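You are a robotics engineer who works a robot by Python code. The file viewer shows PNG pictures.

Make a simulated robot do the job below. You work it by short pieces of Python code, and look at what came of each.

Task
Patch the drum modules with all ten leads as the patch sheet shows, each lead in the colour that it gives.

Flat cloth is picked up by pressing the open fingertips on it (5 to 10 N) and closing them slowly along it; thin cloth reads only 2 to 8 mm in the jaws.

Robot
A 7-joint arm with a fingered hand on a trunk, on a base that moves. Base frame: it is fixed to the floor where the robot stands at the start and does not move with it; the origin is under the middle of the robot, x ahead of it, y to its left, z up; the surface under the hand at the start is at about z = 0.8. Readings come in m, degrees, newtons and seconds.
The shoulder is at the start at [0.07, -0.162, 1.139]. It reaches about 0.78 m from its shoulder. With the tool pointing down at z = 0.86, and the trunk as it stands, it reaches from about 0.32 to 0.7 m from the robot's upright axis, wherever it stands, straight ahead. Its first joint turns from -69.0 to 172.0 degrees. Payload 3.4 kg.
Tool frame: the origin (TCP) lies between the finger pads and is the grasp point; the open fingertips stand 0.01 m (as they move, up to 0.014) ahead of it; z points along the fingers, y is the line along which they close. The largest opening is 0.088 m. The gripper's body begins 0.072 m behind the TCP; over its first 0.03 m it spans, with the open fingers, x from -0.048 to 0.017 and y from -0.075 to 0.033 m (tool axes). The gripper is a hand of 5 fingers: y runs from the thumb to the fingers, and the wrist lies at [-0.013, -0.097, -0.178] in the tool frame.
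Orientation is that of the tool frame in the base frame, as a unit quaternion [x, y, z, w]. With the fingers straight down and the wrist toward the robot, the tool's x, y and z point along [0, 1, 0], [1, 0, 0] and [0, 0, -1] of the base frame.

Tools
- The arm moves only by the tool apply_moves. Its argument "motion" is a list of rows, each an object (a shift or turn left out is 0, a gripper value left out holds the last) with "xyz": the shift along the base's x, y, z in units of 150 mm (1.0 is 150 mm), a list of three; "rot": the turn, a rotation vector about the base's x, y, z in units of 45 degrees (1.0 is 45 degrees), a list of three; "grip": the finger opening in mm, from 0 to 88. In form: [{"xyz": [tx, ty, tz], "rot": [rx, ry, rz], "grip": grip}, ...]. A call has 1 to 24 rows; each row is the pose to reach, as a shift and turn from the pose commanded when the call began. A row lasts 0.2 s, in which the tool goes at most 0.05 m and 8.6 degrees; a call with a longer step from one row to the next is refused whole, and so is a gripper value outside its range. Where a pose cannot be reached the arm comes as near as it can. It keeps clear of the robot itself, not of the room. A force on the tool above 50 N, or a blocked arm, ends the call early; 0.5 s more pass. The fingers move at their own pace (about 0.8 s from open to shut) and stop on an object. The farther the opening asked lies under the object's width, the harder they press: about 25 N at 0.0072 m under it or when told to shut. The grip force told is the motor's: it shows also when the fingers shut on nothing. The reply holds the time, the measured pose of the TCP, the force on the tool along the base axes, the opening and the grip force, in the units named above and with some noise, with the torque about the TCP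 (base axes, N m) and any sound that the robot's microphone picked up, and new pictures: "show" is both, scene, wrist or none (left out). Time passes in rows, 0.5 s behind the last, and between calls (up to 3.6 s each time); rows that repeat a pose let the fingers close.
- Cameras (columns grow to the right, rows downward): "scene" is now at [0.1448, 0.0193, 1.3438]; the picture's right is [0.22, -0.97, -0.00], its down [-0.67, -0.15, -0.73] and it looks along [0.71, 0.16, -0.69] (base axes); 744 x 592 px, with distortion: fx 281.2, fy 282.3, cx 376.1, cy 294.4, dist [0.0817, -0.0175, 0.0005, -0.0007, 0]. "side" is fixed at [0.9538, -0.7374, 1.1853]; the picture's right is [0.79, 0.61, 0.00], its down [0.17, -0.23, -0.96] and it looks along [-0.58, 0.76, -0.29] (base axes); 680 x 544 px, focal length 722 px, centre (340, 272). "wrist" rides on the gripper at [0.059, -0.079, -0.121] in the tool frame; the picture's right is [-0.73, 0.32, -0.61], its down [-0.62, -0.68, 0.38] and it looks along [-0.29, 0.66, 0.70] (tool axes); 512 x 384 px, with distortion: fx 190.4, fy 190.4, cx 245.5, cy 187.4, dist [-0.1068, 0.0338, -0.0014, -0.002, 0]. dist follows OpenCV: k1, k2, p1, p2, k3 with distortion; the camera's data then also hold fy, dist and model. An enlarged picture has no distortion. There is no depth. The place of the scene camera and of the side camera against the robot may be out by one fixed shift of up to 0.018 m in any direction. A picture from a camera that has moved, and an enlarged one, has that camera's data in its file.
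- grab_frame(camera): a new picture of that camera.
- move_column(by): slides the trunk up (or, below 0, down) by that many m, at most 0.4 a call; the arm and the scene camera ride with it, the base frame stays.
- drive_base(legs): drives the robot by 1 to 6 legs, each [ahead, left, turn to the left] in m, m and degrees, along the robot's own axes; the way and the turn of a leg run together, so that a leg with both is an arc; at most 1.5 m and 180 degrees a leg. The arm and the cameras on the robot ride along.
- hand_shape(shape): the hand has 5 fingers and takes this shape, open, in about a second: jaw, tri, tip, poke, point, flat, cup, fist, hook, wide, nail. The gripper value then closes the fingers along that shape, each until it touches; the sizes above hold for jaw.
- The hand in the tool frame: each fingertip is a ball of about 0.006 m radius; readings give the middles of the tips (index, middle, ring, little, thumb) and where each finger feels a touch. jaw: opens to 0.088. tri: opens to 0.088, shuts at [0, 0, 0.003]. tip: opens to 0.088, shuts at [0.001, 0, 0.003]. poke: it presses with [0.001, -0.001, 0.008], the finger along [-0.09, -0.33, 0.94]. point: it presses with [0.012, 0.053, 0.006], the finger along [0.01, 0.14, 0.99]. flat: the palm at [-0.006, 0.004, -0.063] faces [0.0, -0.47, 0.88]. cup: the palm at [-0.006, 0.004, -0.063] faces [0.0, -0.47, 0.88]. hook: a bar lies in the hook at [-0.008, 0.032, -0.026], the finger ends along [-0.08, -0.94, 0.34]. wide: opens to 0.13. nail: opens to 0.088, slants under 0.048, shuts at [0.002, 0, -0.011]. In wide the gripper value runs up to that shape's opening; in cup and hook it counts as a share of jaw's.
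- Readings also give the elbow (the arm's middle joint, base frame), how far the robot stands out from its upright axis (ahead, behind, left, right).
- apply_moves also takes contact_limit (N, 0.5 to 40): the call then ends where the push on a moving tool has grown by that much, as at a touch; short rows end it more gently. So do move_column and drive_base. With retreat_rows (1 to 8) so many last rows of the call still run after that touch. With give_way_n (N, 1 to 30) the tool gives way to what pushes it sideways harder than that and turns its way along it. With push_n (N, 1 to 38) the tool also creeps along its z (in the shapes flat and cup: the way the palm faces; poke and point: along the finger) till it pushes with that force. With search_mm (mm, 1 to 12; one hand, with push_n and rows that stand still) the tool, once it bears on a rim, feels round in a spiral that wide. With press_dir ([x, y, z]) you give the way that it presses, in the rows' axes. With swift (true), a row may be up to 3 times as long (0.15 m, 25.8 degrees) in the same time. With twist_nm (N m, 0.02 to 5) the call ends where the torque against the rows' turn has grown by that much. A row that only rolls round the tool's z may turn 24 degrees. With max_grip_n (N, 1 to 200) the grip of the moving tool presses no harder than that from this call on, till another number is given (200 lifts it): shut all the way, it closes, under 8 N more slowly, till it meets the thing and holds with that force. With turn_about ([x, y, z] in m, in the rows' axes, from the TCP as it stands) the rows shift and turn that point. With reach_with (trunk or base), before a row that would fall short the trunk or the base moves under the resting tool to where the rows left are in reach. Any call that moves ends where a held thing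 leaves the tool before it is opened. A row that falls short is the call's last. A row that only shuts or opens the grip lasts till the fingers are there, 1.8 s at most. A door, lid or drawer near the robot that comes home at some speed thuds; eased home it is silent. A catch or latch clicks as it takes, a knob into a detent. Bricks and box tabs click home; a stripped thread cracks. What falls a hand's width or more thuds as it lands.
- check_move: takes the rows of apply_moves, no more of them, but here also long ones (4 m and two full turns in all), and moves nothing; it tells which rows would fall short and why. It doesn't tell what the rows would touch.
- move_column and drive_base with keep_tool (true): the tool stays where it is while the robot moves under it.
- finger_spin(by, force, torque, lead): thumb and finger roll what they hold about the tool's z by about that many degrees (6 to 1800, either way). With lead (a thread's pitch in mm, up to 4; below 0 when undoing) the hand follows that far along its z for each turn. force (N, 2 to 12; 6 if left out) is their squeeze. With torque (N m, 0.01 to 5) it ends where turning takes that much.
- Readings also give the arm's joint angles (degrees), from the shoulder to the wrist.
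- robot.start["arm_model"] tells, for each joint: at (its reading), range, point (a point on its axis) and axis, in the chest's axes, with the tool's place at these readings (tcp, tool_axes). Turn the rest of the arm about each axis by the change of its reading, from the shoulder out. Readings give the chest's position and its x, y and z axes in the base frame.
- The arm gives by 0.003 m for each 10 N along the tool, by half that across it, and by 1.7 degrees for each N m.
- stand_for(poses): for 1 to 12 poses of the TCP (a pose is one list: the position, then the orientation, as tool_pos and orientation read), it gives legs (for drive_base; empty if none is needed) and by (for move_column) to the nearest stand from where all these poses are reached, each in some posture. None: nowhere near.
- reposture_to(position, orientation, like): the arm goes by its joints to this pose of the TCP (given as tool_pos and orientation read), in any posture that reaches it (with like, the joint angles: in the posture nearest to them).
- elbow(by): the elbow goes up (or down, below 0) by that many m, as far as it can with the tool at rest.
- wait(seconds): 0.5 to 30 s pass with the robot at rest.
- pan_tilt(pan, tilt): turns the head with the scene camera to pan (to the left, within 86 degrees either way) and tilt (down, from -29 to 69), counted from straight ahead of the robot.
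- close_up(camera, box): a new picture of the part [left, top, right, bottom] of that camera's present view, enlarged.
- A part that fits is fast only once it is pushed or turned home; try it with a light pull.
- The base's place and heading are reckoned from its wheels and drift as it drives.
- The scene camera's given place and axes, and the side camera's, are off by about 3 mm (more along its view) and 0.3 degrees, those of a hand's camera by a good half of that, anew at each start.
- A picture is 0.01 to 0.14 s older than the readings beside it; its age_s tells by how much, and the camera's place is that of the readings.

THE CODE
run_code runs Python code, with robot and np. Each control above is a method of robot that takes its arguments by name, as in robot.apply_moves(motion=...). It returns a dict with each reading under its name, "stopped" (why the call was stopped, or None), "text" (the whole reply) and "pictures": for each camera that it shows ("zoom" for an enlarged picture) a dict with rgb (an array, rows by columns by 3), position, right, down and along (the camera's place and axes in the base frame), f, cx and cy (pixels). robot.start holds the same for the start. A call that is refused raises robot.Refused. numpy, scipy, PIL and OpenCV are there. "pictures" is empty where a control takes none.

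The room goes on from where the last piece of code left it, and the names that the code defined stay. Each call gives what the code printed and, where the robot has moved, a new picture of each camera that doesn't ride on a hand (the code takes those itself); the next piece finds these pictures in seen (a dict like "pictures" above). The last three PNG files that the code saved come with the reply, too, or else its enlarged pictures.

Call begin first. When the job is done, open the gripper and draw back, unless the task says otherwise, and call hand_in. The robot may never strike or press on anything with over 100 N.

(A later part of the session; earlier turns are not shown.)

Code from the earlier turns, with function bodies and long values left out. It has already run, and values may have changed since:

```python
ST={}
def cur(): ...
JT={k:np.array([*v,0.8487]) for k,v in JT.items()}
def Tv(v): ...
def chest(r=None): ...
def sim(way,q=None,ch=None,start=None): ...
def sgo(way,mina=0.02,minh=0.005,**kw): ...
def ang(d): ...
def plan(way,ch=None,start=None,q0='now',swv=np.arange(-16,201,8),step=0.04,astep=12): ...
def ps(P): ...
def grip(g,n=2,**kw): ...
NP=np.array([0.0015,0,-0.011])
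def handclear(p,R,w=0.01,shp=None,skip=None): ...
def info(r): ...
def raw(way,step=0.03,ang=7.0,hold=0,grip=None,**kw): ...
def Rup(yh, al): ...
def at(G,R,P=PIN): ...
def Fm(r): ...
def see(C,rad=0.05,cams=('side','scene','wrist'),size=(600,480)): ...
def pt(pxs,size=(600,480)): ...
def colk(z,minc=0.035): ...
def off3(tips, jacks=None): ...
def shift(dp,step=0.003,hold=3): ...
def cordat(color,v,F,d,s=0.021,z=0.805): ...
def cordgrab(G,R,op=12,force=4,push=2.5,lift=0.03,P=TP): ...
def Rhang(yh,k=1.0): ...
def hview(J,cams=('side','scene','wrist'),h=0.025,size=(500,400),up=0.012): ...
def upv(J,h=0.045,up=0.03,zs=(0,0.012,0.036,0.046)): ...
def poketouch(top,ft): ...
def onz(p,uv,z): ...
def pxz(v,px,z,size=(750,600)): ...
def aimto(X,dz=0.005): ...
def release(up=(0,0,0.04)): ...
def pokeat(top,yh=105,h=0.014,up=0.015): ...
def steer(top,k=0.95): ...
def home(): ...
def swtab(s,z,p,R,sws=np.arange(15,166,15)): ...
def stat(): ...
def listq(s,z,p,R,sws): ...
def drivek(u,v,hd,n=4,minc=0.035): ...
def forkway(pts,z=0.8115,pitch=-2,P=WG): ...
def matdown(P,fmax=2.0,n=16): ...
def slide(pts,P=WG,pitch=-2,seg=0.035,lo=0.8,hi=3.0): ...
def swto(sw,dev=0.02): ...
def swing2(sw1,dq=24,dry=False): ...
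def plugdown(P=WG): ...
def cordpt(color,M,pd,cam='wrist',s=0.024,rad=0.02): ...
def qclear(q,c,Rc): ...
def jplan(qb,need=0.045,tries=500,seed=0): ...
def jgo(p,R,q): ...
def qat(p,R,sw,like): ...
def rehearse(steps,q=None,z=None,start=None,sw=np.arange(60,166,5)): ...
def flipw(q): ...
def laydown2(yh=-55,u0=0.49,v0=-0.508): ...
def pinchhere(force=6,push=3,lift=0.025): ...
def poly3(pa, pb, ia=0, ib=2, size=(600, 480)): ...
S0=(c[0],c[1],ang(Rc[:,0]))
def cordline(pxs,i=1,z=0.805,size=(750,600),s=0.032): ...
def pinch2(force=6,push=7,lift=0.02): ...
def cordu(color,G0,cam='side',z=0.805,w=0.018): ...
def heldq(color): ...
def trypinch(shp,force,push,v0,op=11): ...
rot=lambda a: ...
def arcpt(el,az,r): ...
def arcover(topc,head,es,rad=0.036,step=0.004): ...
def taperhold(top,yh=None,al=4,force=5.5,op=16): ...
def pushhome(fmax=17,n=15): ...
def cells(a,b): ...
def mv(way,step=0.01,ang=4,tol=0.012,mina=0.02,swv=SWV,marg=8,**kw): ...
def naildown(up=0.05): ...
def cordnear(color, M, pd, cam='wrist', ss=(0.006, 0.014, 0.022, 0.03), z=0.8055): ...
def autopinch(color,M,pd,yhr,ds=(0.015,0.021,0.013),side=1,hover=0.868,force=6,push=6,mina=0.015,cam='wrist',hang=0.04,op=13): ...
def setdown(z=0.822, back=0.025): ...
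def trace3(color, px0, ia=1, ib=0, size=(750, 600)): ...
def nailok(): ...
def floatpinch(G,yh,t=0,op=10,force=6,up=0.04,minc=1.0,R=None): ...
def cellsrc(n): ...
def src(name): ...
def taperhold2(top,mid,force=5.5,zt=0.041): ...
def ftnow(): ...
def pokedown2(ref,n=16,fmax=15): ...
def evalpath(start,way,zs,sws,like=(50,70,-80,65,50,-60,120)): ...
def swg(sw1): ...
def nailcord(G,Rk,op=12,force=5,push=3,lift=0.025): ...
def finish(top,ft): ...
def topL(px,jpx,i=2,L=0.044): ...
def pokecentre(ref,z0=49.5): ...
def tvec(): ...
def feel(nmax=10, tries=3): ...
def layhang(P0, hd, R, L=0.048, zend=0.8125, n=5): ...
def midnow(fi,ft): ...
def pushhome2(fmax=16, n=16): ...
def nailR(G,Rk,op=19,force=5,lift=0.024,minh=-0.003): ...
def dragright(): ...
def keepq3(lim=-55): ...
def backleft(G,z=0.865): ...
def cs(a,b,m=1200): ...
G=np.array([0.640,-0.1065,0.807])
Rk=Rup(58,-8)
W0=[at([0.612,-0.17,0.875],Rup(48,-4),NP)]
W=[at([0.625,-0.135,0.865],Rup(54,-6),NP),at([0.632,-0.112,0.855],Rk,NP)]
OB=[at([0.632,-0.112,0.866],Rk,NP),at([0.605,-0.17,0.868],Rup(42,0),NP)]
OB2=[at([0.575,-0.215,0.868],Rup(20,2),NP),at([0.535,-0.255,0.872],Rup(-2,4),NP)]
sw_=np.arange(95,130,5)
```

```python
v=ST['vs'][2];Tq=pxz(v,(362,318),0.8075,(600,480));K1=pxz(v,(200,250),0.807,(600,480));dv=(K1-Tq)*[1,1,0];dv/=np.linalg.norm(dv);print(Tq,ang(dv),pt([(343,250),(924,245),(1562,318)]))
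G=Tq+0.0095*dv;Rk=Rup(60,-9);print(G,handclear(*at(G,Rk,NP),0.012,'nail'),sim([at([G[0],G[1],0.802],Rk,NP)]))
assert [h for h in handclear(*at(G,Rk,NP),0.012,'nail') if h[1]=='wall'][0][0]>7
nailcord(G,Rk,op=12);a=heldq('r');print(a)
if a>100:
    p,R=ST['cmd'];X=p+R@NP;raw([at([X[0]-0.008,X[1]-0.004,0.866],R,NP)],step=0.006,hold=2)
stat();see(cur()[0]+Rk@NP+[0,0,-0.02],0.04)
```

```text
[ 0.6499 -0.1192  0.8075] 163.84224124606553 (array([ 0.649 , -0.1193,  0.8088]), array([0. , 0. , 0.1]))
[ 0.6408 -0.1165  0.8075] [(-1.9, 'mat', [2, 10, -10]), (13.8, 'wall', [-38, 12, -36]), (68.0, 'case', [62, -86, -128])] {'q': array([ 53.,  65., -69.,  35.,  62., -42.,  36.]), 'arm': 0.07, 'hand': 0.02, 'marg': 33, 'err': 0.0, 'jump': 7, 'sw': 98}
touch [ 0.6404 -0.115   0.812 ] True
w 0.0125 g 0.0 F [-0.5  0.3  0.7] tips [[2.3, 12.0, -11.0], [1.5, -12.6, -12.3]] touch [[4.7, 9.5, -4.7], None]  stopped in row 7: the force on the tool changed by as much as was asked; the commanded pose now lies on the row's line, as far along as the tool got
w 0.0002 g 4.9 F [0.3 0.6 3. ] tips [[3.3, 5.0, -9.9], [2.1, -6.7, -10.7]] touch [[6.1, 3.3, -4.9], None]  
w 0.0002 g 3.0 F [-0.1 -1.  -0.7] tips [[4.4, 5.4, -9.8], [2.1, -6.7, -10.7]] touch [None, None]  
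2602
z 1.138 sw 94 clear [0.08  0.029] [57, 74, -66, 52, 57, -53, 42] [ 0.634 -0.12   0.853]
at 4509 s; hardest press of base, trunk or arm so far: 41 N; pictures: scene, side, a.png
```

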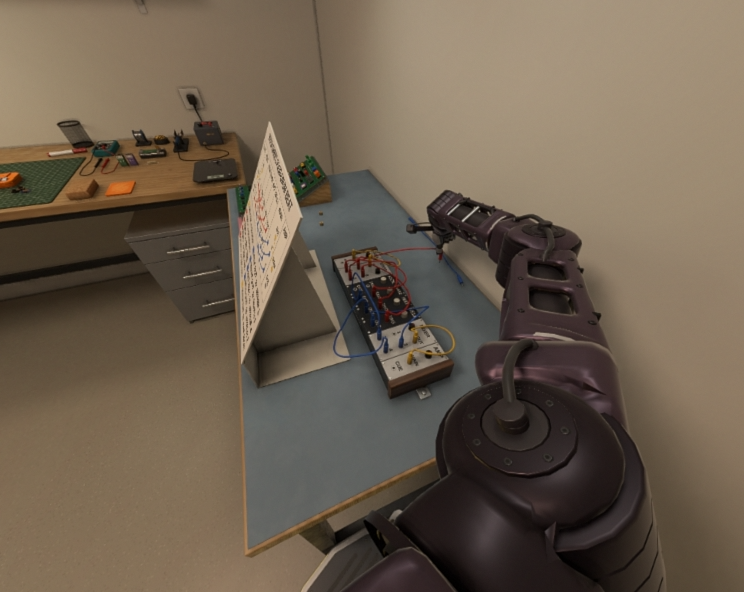

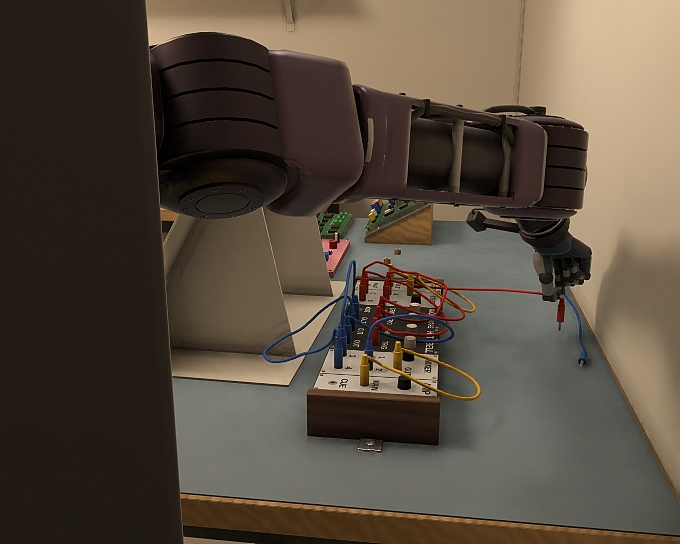

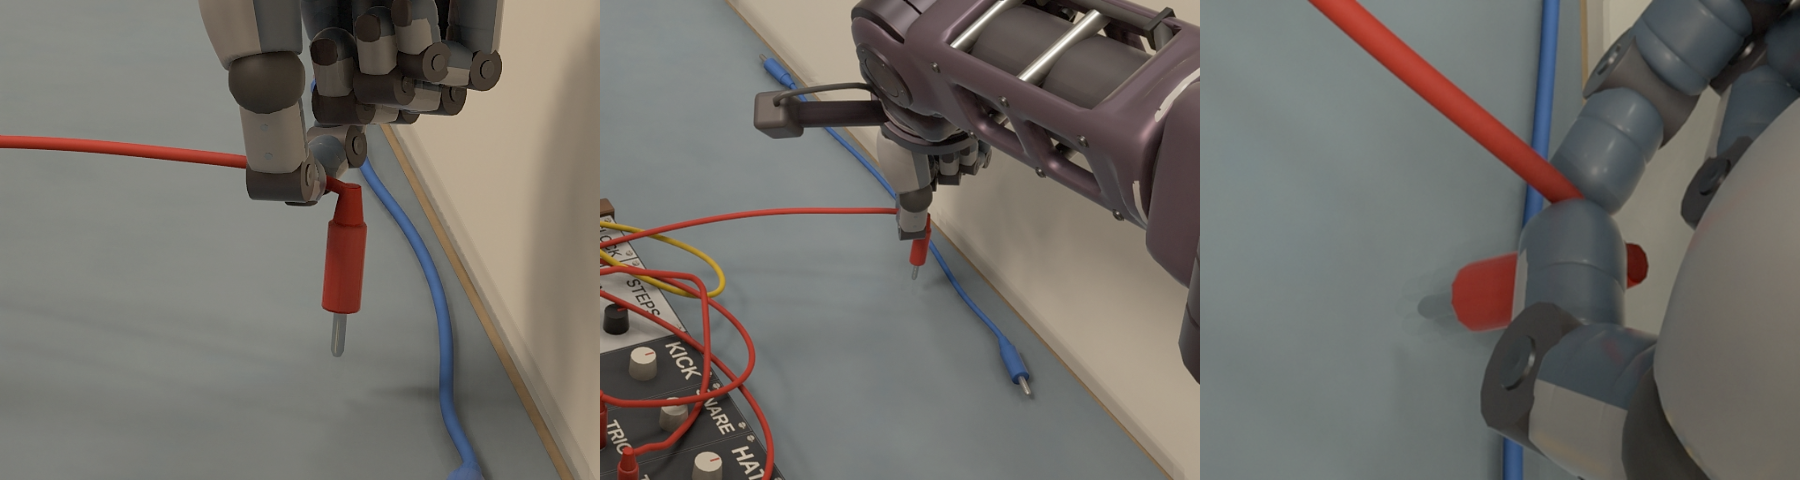

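```python
sw_=np.arange(90,135,5)
colk(1.175);stat()
mv([at([0.617,-0.15,0.868],Rup(50,-4),NP)],swv=sw_);colk(1.22);swg(112);stat();print(heldq('r'))
mv([at([0.595,-0.19,0.868],Rup(34,0),NP)],swv=sw_);colk(1.26);swg(124);stat()
sw_=np.arange(110,150,5)
mv([at([0.56,-0.23,0.872],Rup(16,3),NP)],swv=sw_);colk(1.30);swg(132);stat();print(heldq('r'))
OC=[at([0.525,-0.255,0.90],Rup(2,4),NP),at([0.505,-0.25,0.955],Rup(-4,4),NP)]
OD=[at([0.44,-0.225,0.965],Rup(-4,4),NP)]
rehearse([OC,1.36,OD],sw=sw_)
```

```text
z 1.173 sw 98 clear [0.08  0.029] [55, 70, -69, 46, 58, -47, 43] [ 0.635 -0.121  0.854]
z 1.221 sw 112 clear [0.095 0.039] [55, 74, -85, 57, 55, -44, 72] [ 0.619 -0.151  0.857]
3967
z 1.262 sw 122 clear [0.093 0.059] [58, 74, -99, 68, 49, -49, 105] [ 0.596 -0.191  0.856]
z 1.301 sw 129 clear [0.111 0.086] [64, 70, -113, 74, 50, -58, 134] [ 0.56  -0.23   0.861]
4582
  sim {'q': array([  88.,   71., -126.,   90.,   63.,  -81.,  151.]), 'arm': 0.103, 'hand': 0.084, 'marg': 0, 'err': 0.0, 'jump': 16, 'sw': 120} 
  plan {'ok': True, 'cost': 3.0, 'arm': 0.116, 'hand': 0.084, 'self': 0.189, 'marg': 3, 'jump': 10, 'q0': array([  73.,   69., -123.,   80.,   54.,  -63.,  143.]), 'q1': array([  95.,   68., -136.,   90.,   66.,  -78.,  153.])}
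trunk 1.36 [  74.   65. -121.   81.   62.  -74.  153.] sw 125
  sim {'q': array([  77.,   56., -120.,   78.,   66.,  -79.,  155.]), 'arm': 0.037, 'hand': 0.09, 'marg': 2, 'err': 0.0, 'jump': 3, 'sw': 122} 
  plan {'ok': True, 'cost': 1.8, 'arm': 0.057, 'hand': 0.037, 'self': 0.175, 'marg': 5, 'jump': 5, 'q0': array([  78.,   60., -124.,   80.,   65.,  -75.,  155.]), 'q1': array([  80.,   55., -125.,   78.,   69.,  -76.,  156.])}
at 4522 s; hardest press of base, trunk or arm so far: 41 N; pictures: scene, side, 6315_zoom.png, 6326_zoom.png
```

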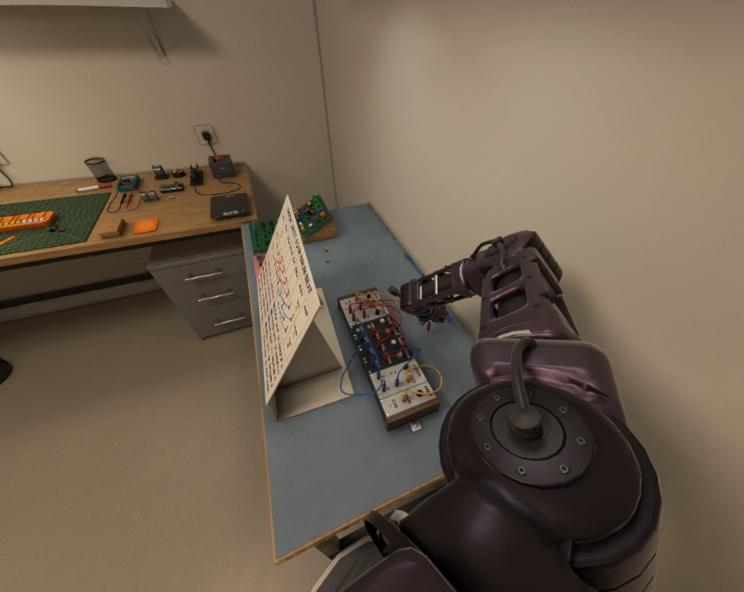

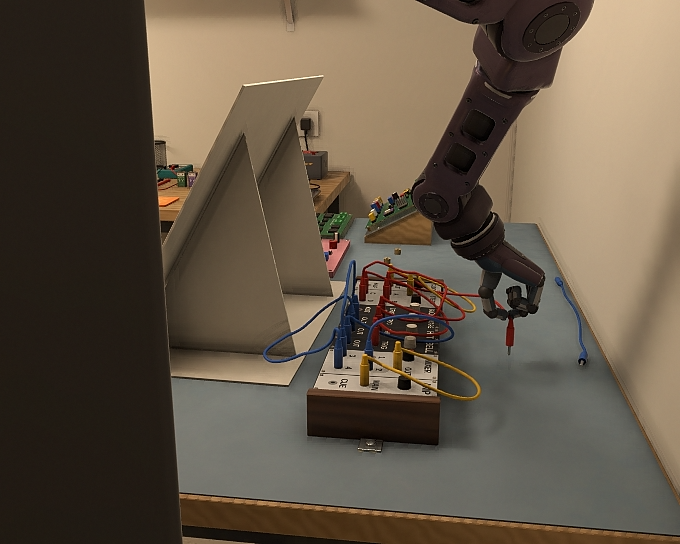

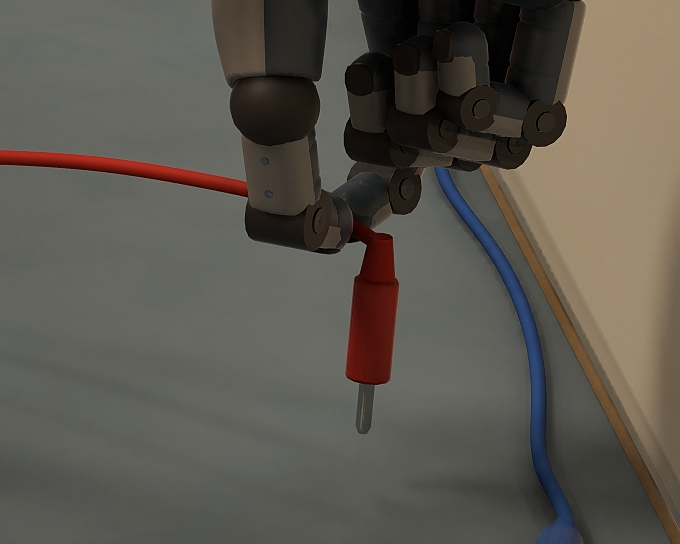

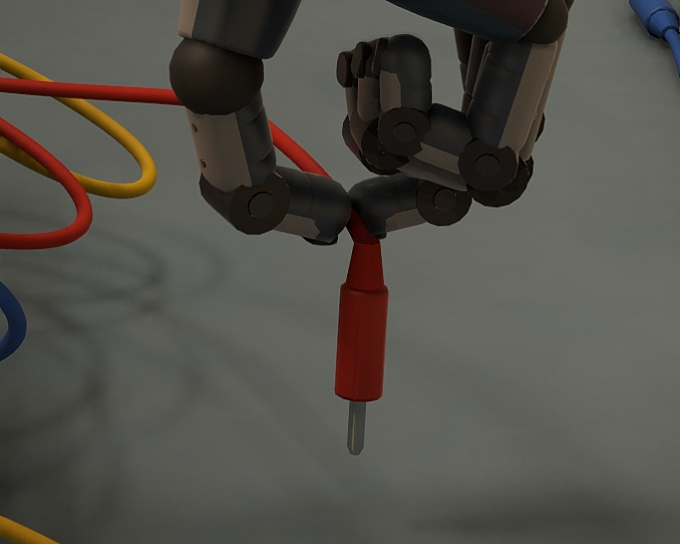

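```python
OC=[at([0.545,-0.235,0.91],Rup(16,3),NP),at([0.51,-0.23,0.96],Rup(20,3),NP),at([0.42,-0.195,0.965],Rup(26,2),NP)]
P=plan(OC,swv=sw_);print(ps(P),sim(OC))
colk(1.335);P=plan(OC,swv=sw_);print(ps(P),sim(OC));assert P['ok'] and P['arm']>0.035 and P['hand']>0.03 and P['marg']>=5
mv(OC,swv=sw_,marg=5,hold=3);stat();print(heldq('r'))
see([0.46,-0.15,0.90],0.11,cams=('side','scene'))
```

```text
{'ok': True, 'cost': 3.2, 'arm': 0.061, 'hand': 0.037, 'self': 0.183, 'marg': 7, 'jump': 10, 'q0': array([  73.,   71., -123.,   79.,   51.,  -59.,  136.]), 'q1': array([  91.,   61., -128.,   90.,   56.,  -74.,  134.])} {'q': array([  79.,   64., -110.,   90.,   51.,  -80.,  130.]), 'arm': 0.037, 'hand': 0.067, 'marg': 1, 'err': 0.0, 'jump': 5, 'sw': 111}
{'ok': True, 'cost': 2.1, 'arm': 0.06, 'hand': 0.037, 'self': 0.181, 'marg': 9, 'jump': 8, 'q0': array([  62.,   68., -114.,   73.,   50.,  -57.,  136.]), 'q1': array([  83.,   60., -123.,   86.,   53.,  -72.,  135.])} {'q': array([  76.,   61., -112.,   86.,   50.,  -75.,  132.]), 'arm': 0.037, 'hand': 0.067, 'marg': 6, 'err': 0.0, 'jump': 6, 'sw': 114}
z 1.335 sw 112 clear [0.033 0.063] [74, 62, -109, 86, 49, -76, 132] [ 0.42  -0.196  0.954]
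4219
at 4529 s; hardest press of base, trunk or arm so far: 41 N; pictures: scene, side, a.png
```

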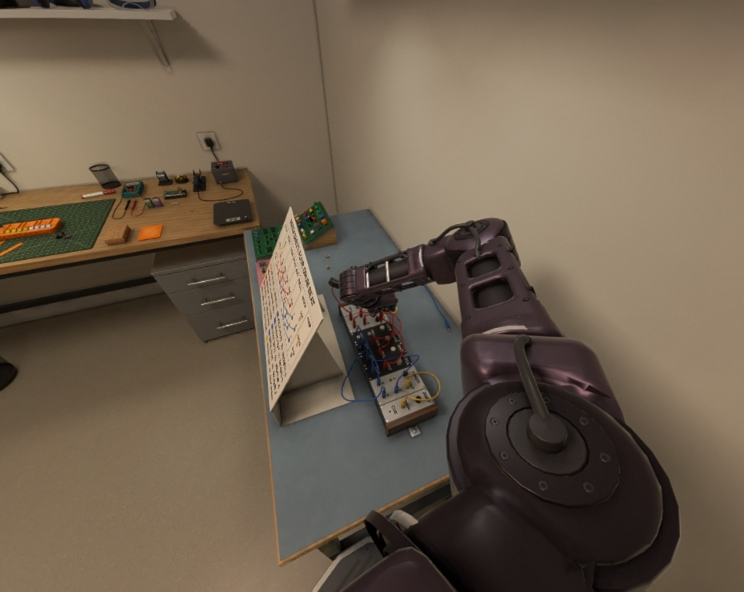

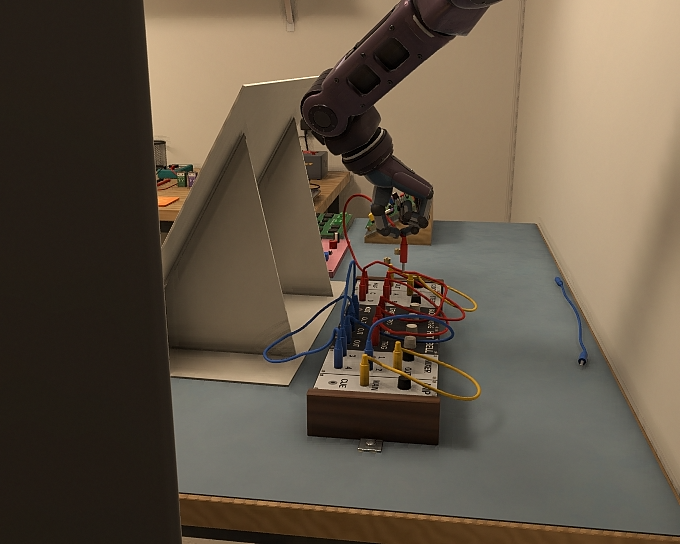

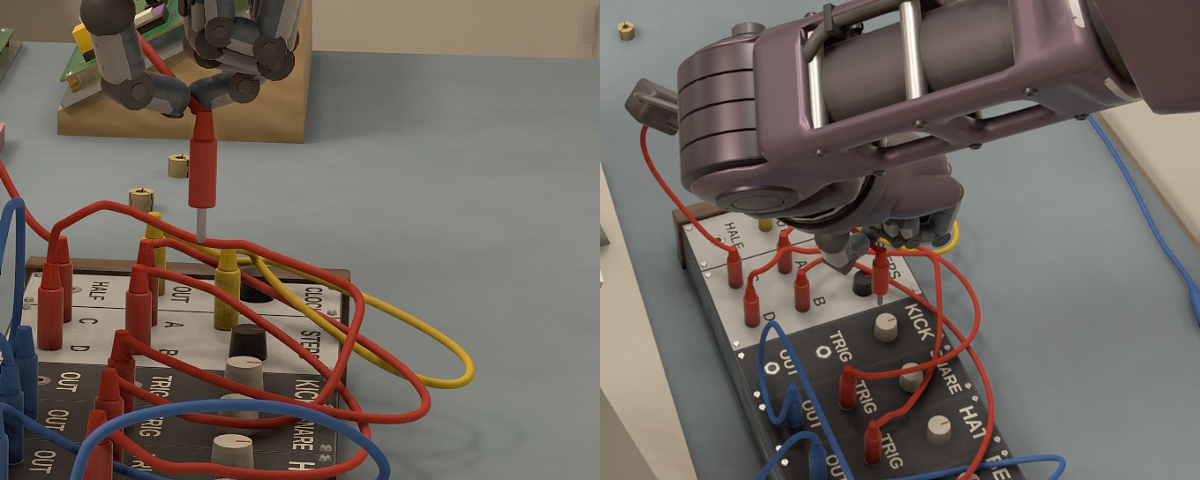

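```python
J=JT['K_T']
X,e=pt([(202,243),(880,305),None]);p,R=cur();offN=(X-p-R@NP)@R;print(X,e,offN)
for z in (1.27,1.30,1.335):
  for yh,al in ((26,2),(40,0),(50,0),(60,0),(50,6)):
    R_=Rup(yh,al);G_=J+[0,0,-0.012]-R_@offN
    print(z,yh,al,swtab(S0,z,*at(G_,R_,NP),[90,105,120,135,150]),handclear(*at(G_,R_,NP),0.0,'nail')[:3] if z==1.27 else '')
```

```text
[ 0.4259 -0.2006  0.9121] [0.2 0.2] [-0.0098  0.0037  0.053 ]
1.27 26 2   --    54/ 3  53/10  51/ 7   --   [(16.2, 'B', [3, 20, -11]), (25.0, 'S_O', [2, -27, -13]), (25.2, 'S_T', [-22, -2, -29])]
1.27 40 0  68/ 2  67/ 8  66/15  63/ 5   --   [(11.3, 'B', [3, 22, -13]), (19.3, 'S_O', [2, -27, -13]), (27.7, 'S_T', [-22, -2, -29])]
1.27 50 0  83/ 7  83/13  81/20  76/ 4   --   [(9.6, 'B', [3, 25, -15]), (15.1, 'S_O', [2, -27, -13]), (26.3, 'S_T', [2, -27, -13])]
1.27 60 0 100/13  98/19  94/26  89/ 3   --   [(8.8, 'B', [3, 25, -15]), (12.3, 'S_O', [2, -27, -13]), (21.0, 'S_T', [2, -27, -13])]
1.27 50 6 104/12 102/17  97/24  92/ 3   --   [(13.7, 'S_O', [2, -27, -13]), (14.2, 'B', [3, 22, -13]), (21.0, 'S_T', [2, -27, -13])]
1.3 26 2  53/ 0  53/ 6  52/13  50/10   --   
1.3 40 0  67/ 5  66/11  65/18  62/ 9   --   
1.3 50 0  82/11  82/16  79/23  75/ 8   --   
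1.3 60 0  99/17  96/22  92/28  88/ 8   --   
1.3 50 6 102/15 100/20  96/26  91/ 8   --   
1.335 26 2  51/ 5  51/10  50/17  48/14   --   
1.335 40 0  65/10  65/15  63/21  60/14   --   
1.335 50 0  81/15  80/20  77/26  72/13   --   
1.335 60 0  96/21  94/26  91/31  86/14   --   
1.335 50 6 100/20  98/24  94/29  89/14   --
at 4529 s; hardest press of base, trunk or arm so far: 41 N; pictures: none, as the robot has not moved
```

```python
R2=Rup(42,2);G1=J+[0,0,0.014]-R2@offN
W=[at([0.418,-0.19,0.965],Rup(36,2),NP),at([G1[0],G1[1],0.955],R2,NP),at(G1,R2,NP)]
s=sim(W);print(s);swg(122);s=sim(W);print(s)
sgo(W,step=0.005,ang=3,hold=5,quiet=True,contact_limit=3,mina=0.025);stat();print(heldq('r'));hview(J,h=0.04,up=0.028)
```

```text
{'q': array([  68.,   55., -111.,   76.,   43.,  -62.,  123.]), 'arm': 0.031, 'hand': 0.047, 'marg': 7, 'err': 0.0, 'jump': 4, 'sw': 117}
{'q': array([  74.,   53., -121.,   75.,   46.,  -59.,  127.]), 'arm': 0.031, 'hand': 0.047, 'marg': 11, 'err': 0.0, 'jump': 4, 'sw': 123}
z 1.330 sw 123 clear [0.046 0.054] [75, 53, -121, 77, 47, -60, 127] [ 0.393 -0.17   0.905]
5327
side [247 365] scene [253 307] wrist [167 235]
at 4535 s; hardest press of base, trunk or arm so far: 41 N; pictures: scene, side, a.png
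```

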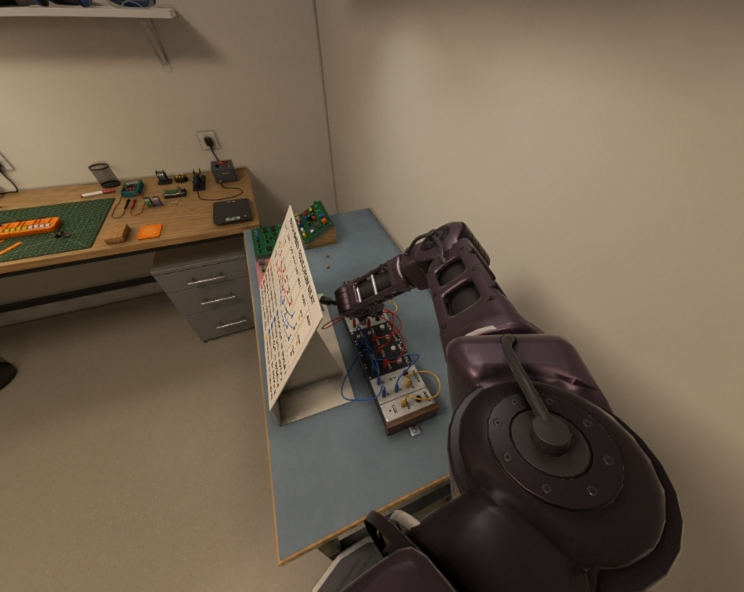

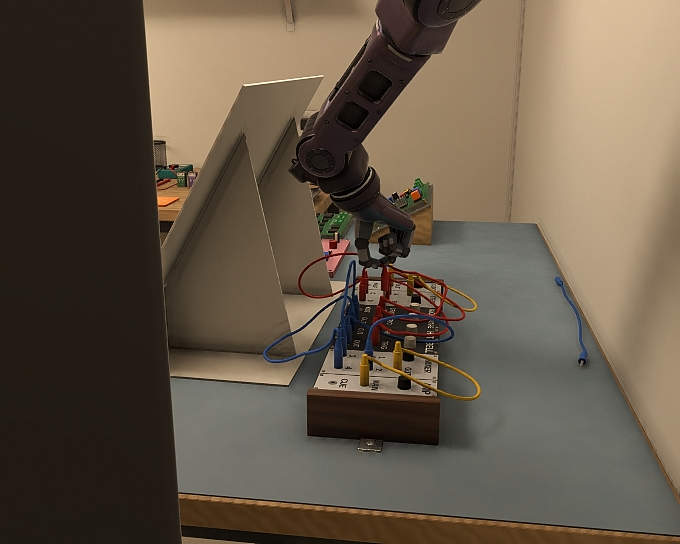

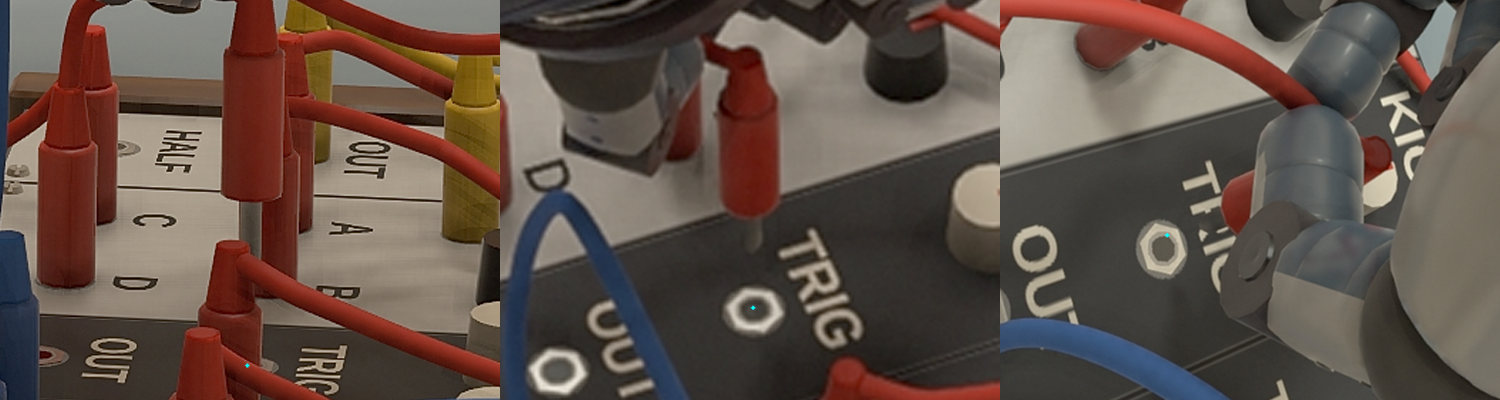

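```python
d=off3([(249,280),(253,250),(208,218)],[(250,366),(254,311),(162,249)])
shift([-d[0],-d[1],0],step=0.002,hold=1);shift([0,0,0.0018-d[2]],step=0.002,hold=5);info(ST['r']);hview(J,h=0.018,up=0.009)
```

```text
tip - jack [ 0.4  1.4 14.6] [1.1 0.3 1.2]
w 0.0002 g 2.8 F [-0.3  1.2 -0.6] tips [[4.4, 5.4, -9.8], [1.9, -7.3, -10.9]] touch [None, None]  
side [248 318] scene [252 277] wrist [188 228]
at 4538 s; hardest press of base, trunk or arm so far: 41 N; pictures: scene, side, a.png
```

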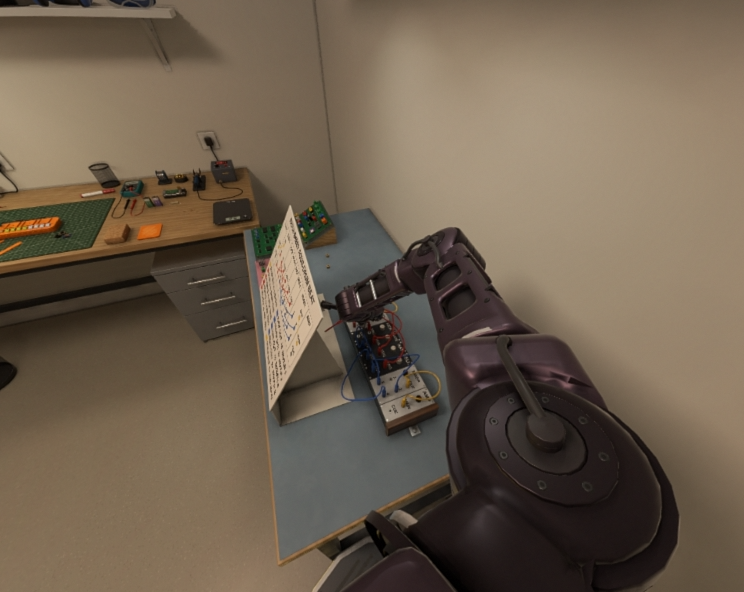

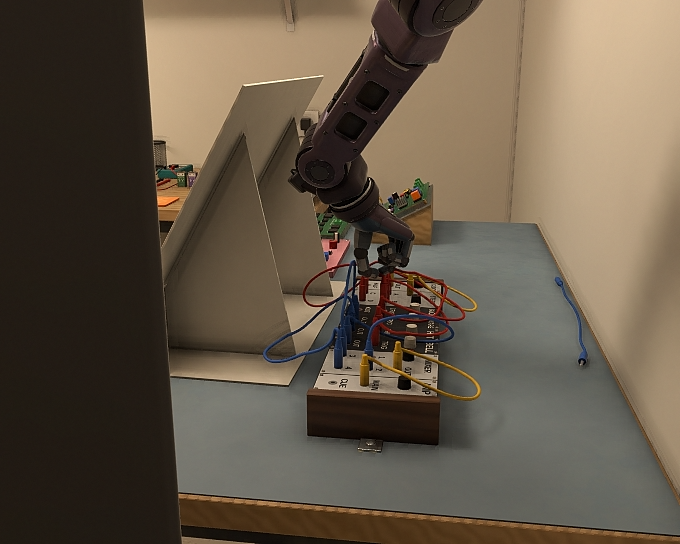

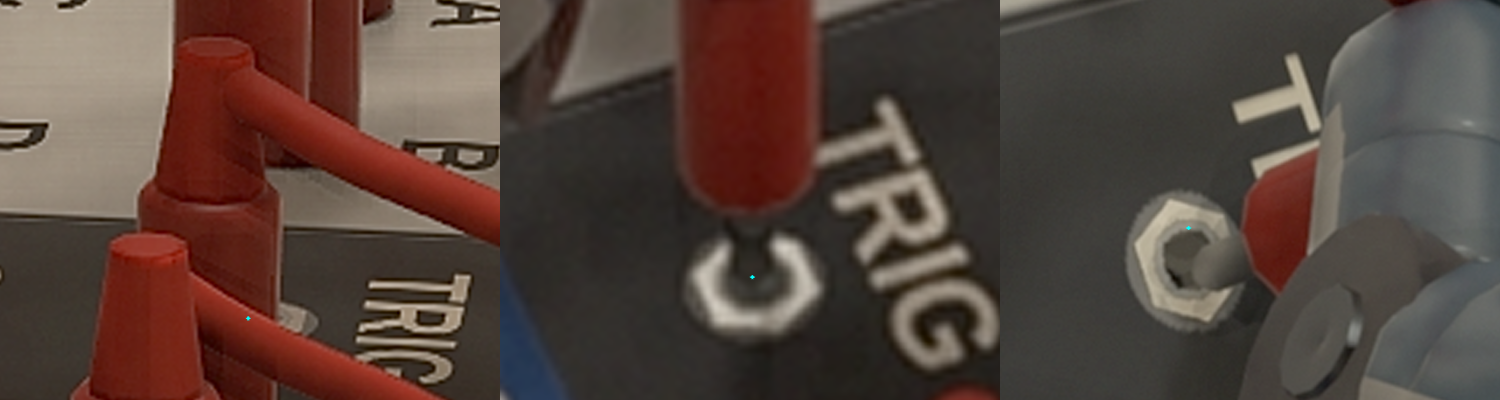

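```python
jk=[(252,319),(255,285),(186,260)]
d=off3([(241,295),(250,272),(203,274)],jk);d2=off3([None,(250,272),(203,274)],jk)
d=0.5*(d+d2);shift([-d[0],-d[1],0.0009-d[2]],step=0.0015,hold=5);hview(J,h=0.016,up=0.007)
```

```text
tip - jack [-0.7 -1.2  2.6] [0.3 0.5 0.3]
tip - jack [-1.  -1.4  3.5] [0.2 0.2]
side [248 303] scene [252 267] wrist [196 223]
at 4540 s; hardest press of base, trunk or arm so far: 41 N; pictures: scene, side, a.png
```

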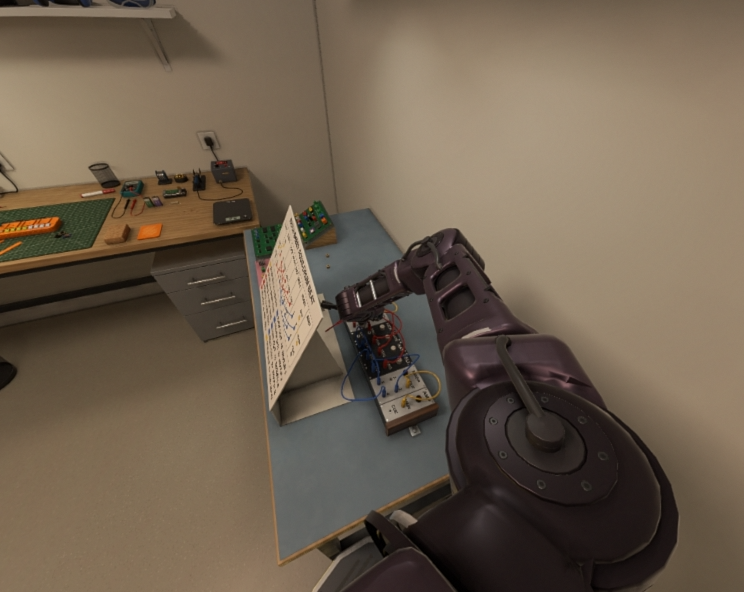

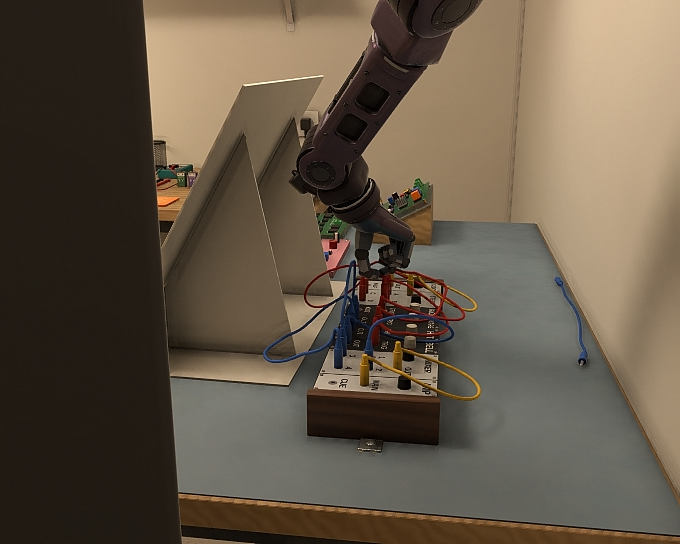

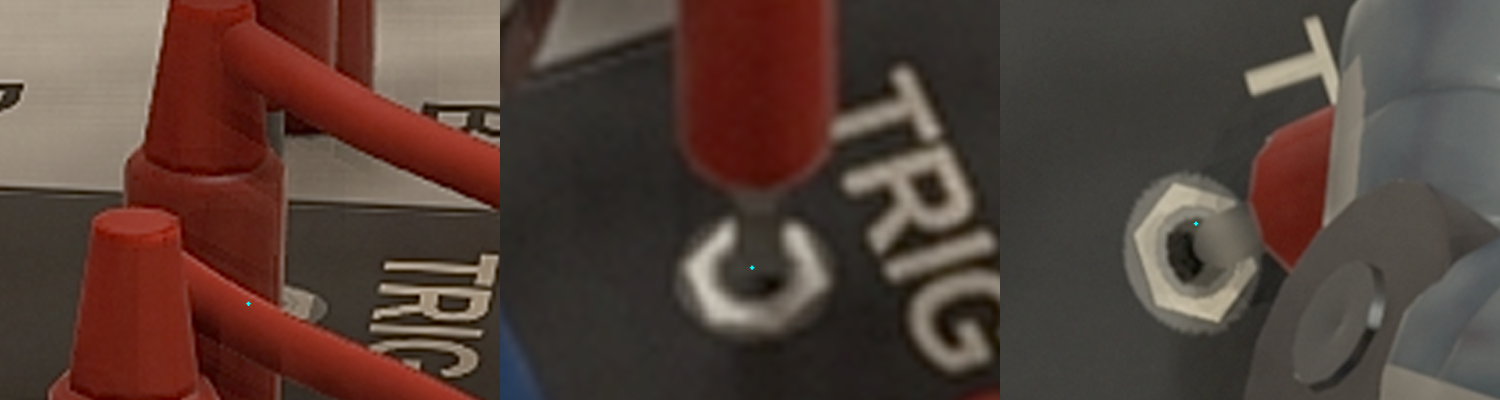

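```python
d=off3([(256,285),(258,262),(208,243)],[(252,304),(255,276),(196,252)])
p,R=ST['cmd'];p=p+[-0.6*d[0],-0.5*d[1],0];raw([(p,R)],hold=2);r=raw([(p+[0,0,-0.0055],R)],step=0.0015,hold=2);print(Fm(r).round(2))
for k in (1,2,3):
    r=raw([(p+[0,0,-0.0055-0.0015*k],R)],step=0.0008,hold=2);f=Fm(r);print(f.round(2))
    if f[2]>2.5: break
info(r);print((cur()[0]+R@NP-J).round(4));upv(J,h=0.04,up=0.03)
```

```text
tip - jack [0.3 0.2 1.2] [0.  0.1 0.1]
[-0.11  0.35  0.56]
[0.56 0.35 0.45]
[ 0.07 -0.28  0.73]
[ 0.21 -0.47  0.87]
w 0.0002 g 3.0 F [0.1 0.6 0.9] tips [[5.1, 3.9, -10.3], [2.0, -7.0, -11.4]] touch [None, None]  
[-0.0085  0.0035  0.0426]
side [247 377] scene [253 315] wrist [153 241]
at 4544 s; hardest press of base, trunk or arm so far: 41 N; pictures: scene, side, a.png
```

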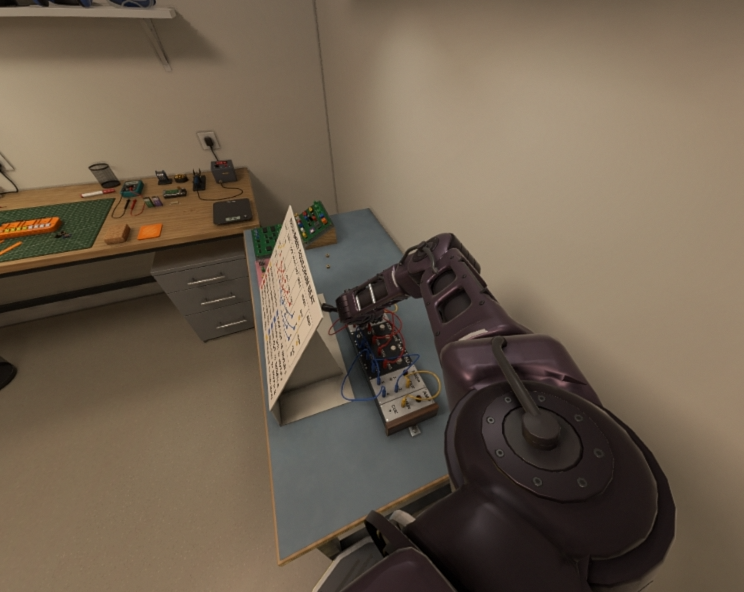

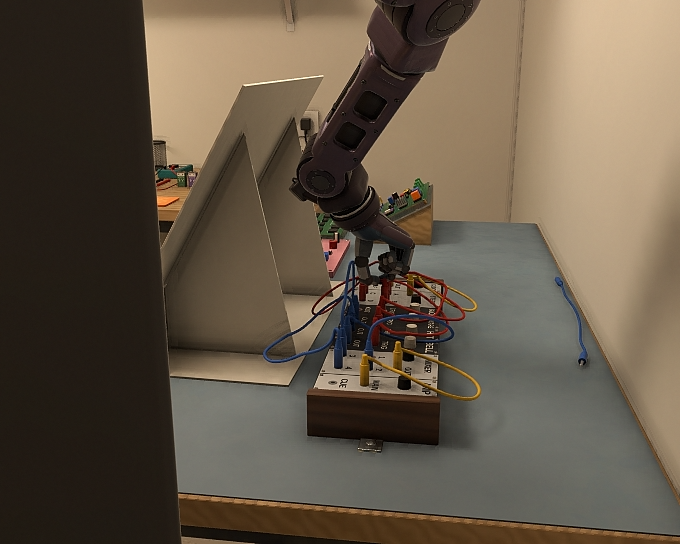

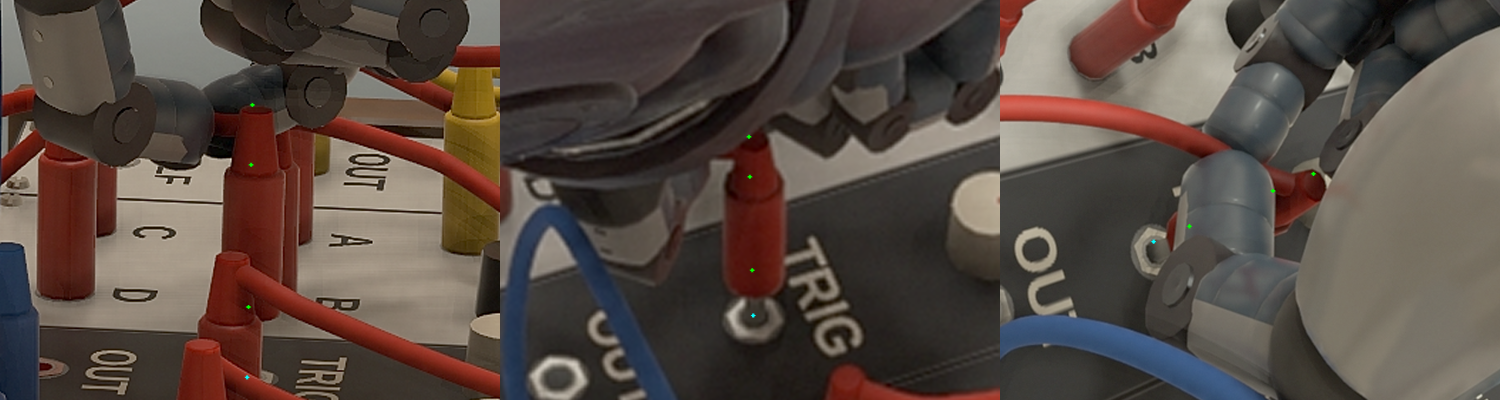

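```python
p,R=ST['cmd'];fs=[];e=np.array([0.72,-0.69,0])
for k in range(1,8):
    r=raw([(p+e*(0.00012*k+0.00005*k*k)+[0,0,-0.0013*k],R)],step=0.0008,hold=2);f=Fm(r);fs.append(f[2]);print(f.round(2),r.get('touch'))
    if f[2]>3 or (k>1 and f[2]<max(fs)-1.2): break
print((cur()[0]+R@NP-J).round(4));upv(J,h=0.04,up=0.03)
```

```text
[0.08 0.18 0.93] None
[ 0.14 -0.09  1.08] None
[-0.18  0.12  1.33] None
[-0.14 -0.11  1.76] None
[0.42 0.12 1.91] None
[-0.31  0.01  2.26] [[-0.0027, 0.0019, -0.01], None, None, None, None]
[-0.18 -0.34  3.04] [[-0.0012, 0.0025, -0.0104], None, None, None, [-0.0024, -0.003, -0.0115]]
[-0.0066  0.0006  0.0355]
side [247 377] scene [253 315] wrist [152 245]
at 4551 s; hardest press of base, trunk or arm so far: 41 N; pictures: scene, side, a.png
```

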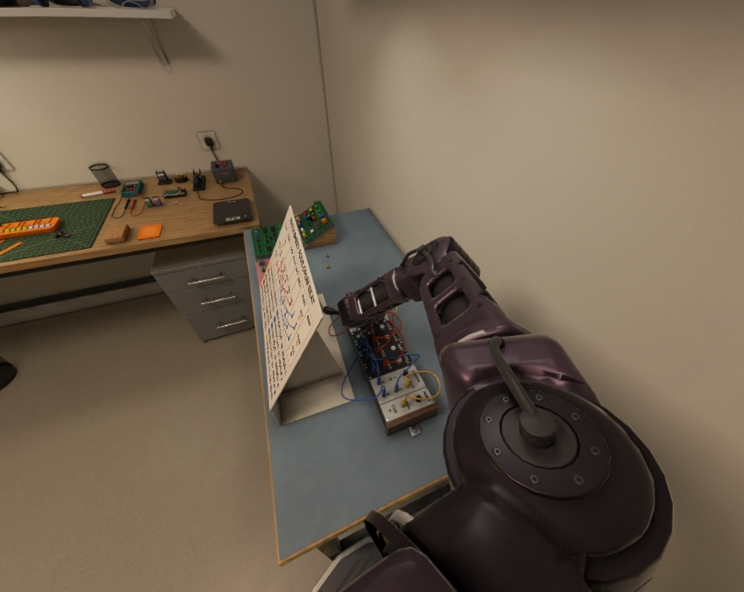

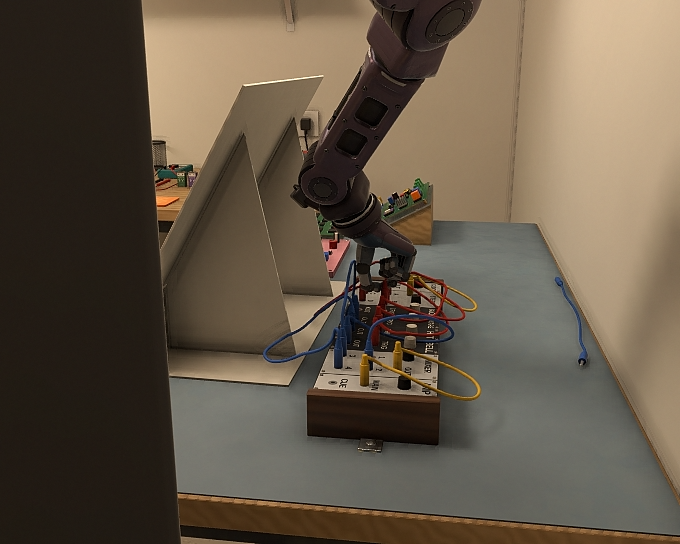

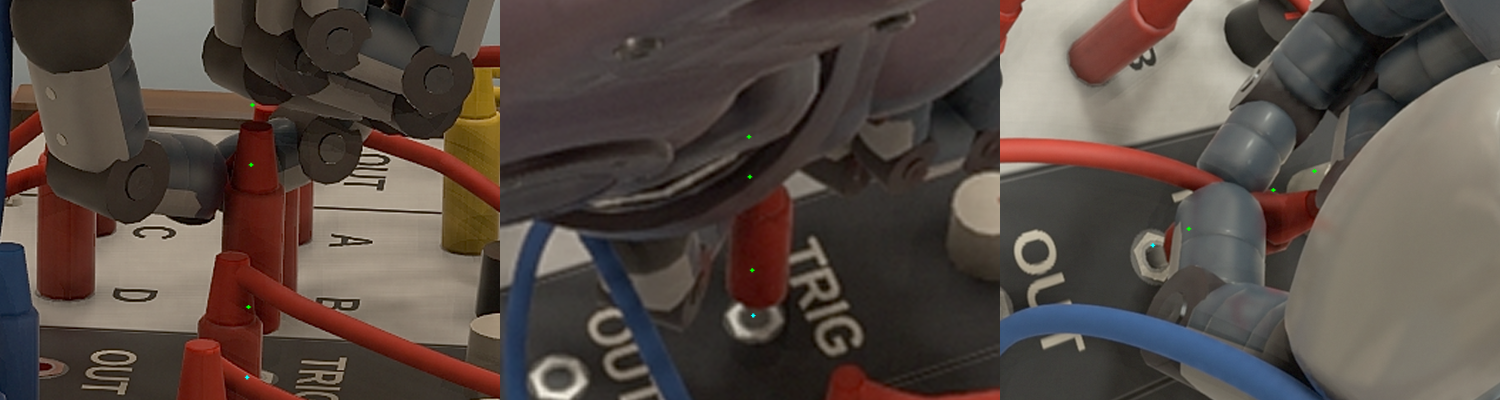

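```python
r=shift([-0.0007,0.0016,0],step=0.0008,hold=2);print(Fm(r).round(2))
p,R=ST['cmd'];fs=[]
for k in range(1,5):
    r=raw([(p+[0,0,-0.0012*k],R)],step=0.0008,hold=2);f=Fm(r);fs.append(f[2]);print(f.round(2),r.get('touch'))
    if f[2]>4.2 or (k>1 and f[2]<max(fs)-1.3): break
print((cur()[0]+R@NP-J).round(4));upv(J,h=0.04,up=0.03)
```

```text
[0.13 0.4  2.5 ]
[-0.72  0.87  3.17] [[-0.0014, 0.0024, -0.0094], None, None, None, [-0.0018, -0.0024, -0.012]]
[-0.19 -0.12  2.38] [[-0.0016, 0.0022, -0.0097], None, None, None, [-0.0022, -0.003, -0.0115]]
[-0.23  0.47  2.9 ] [[-0.001, 0.002, -0.0104], None, None, None, [-0.0016, -0.0035, -0.0112]]
[0.33 0.35 3.27] [[-0.0008, 0.0031, -0.0101], None, None, None, [-0.001, -0.0028, -0.0115]]
[-0.0056  0.0033  0.0292]
side [247 377] scene [253 315] wrist [150 244]
at 4556 s; hardest press of base, trunk or arm so far: 41 N; pictures: scene, side, a.png
```

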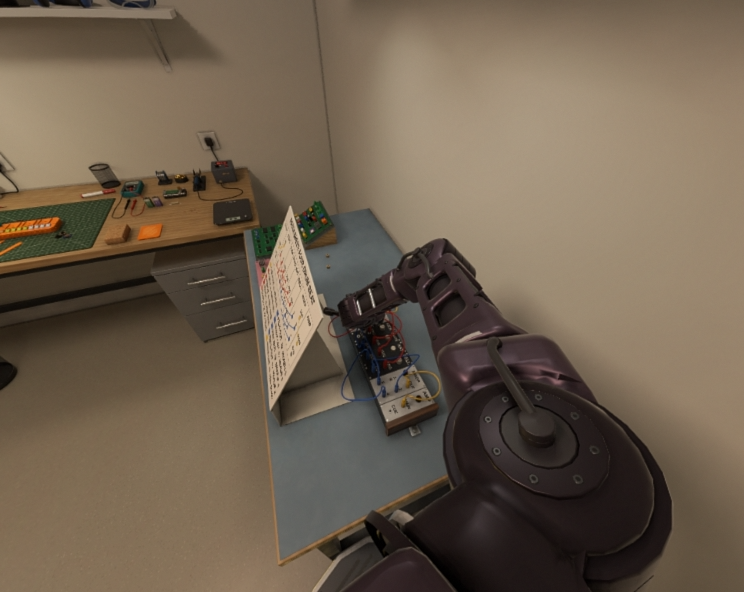

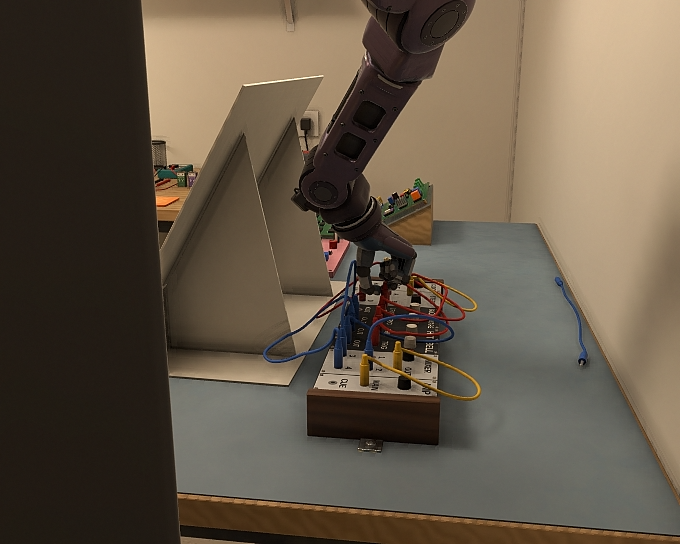

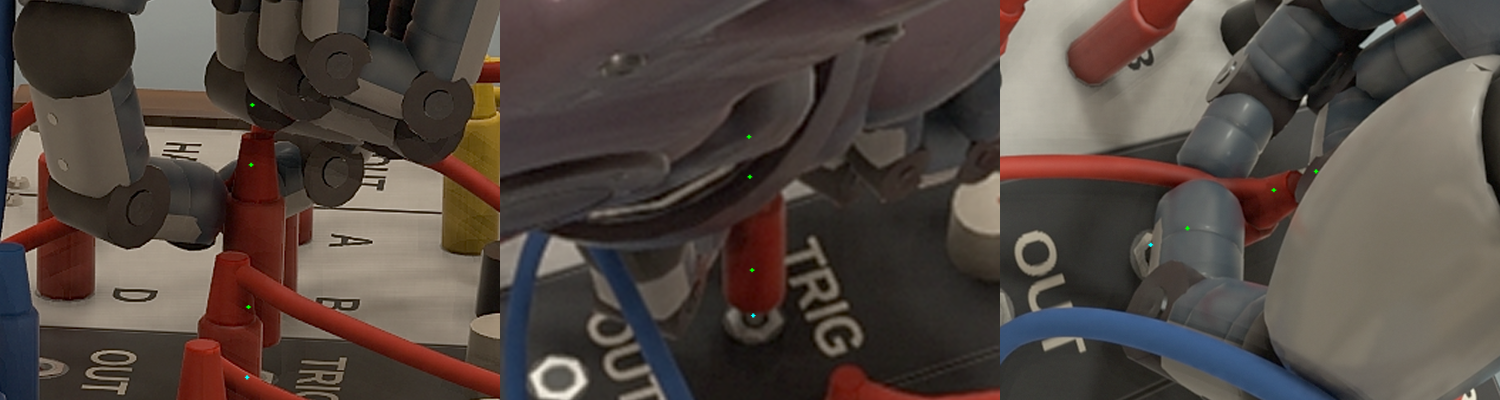

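```python
shift([-0.0008,0.0008,0.007],step=0.0012,hold=1)
for w in (3.2,6.4,10,13): r=grip(w,1)
info(r);upv(J,h=0.05,up=0.03)
```

```text
w 0.0124 g 0.0 F [-0.8  1.1  0.1] tips [[2.5, 12.3, -10.6], [1.9, -13.7, -10.8]] touch [None, None]  
side [247 341] scene [252 292] wrist [171 234]
at 4560 s; hardest press of base, trunk or arm so far: 41 N; pictures: scene, side, a.png
```

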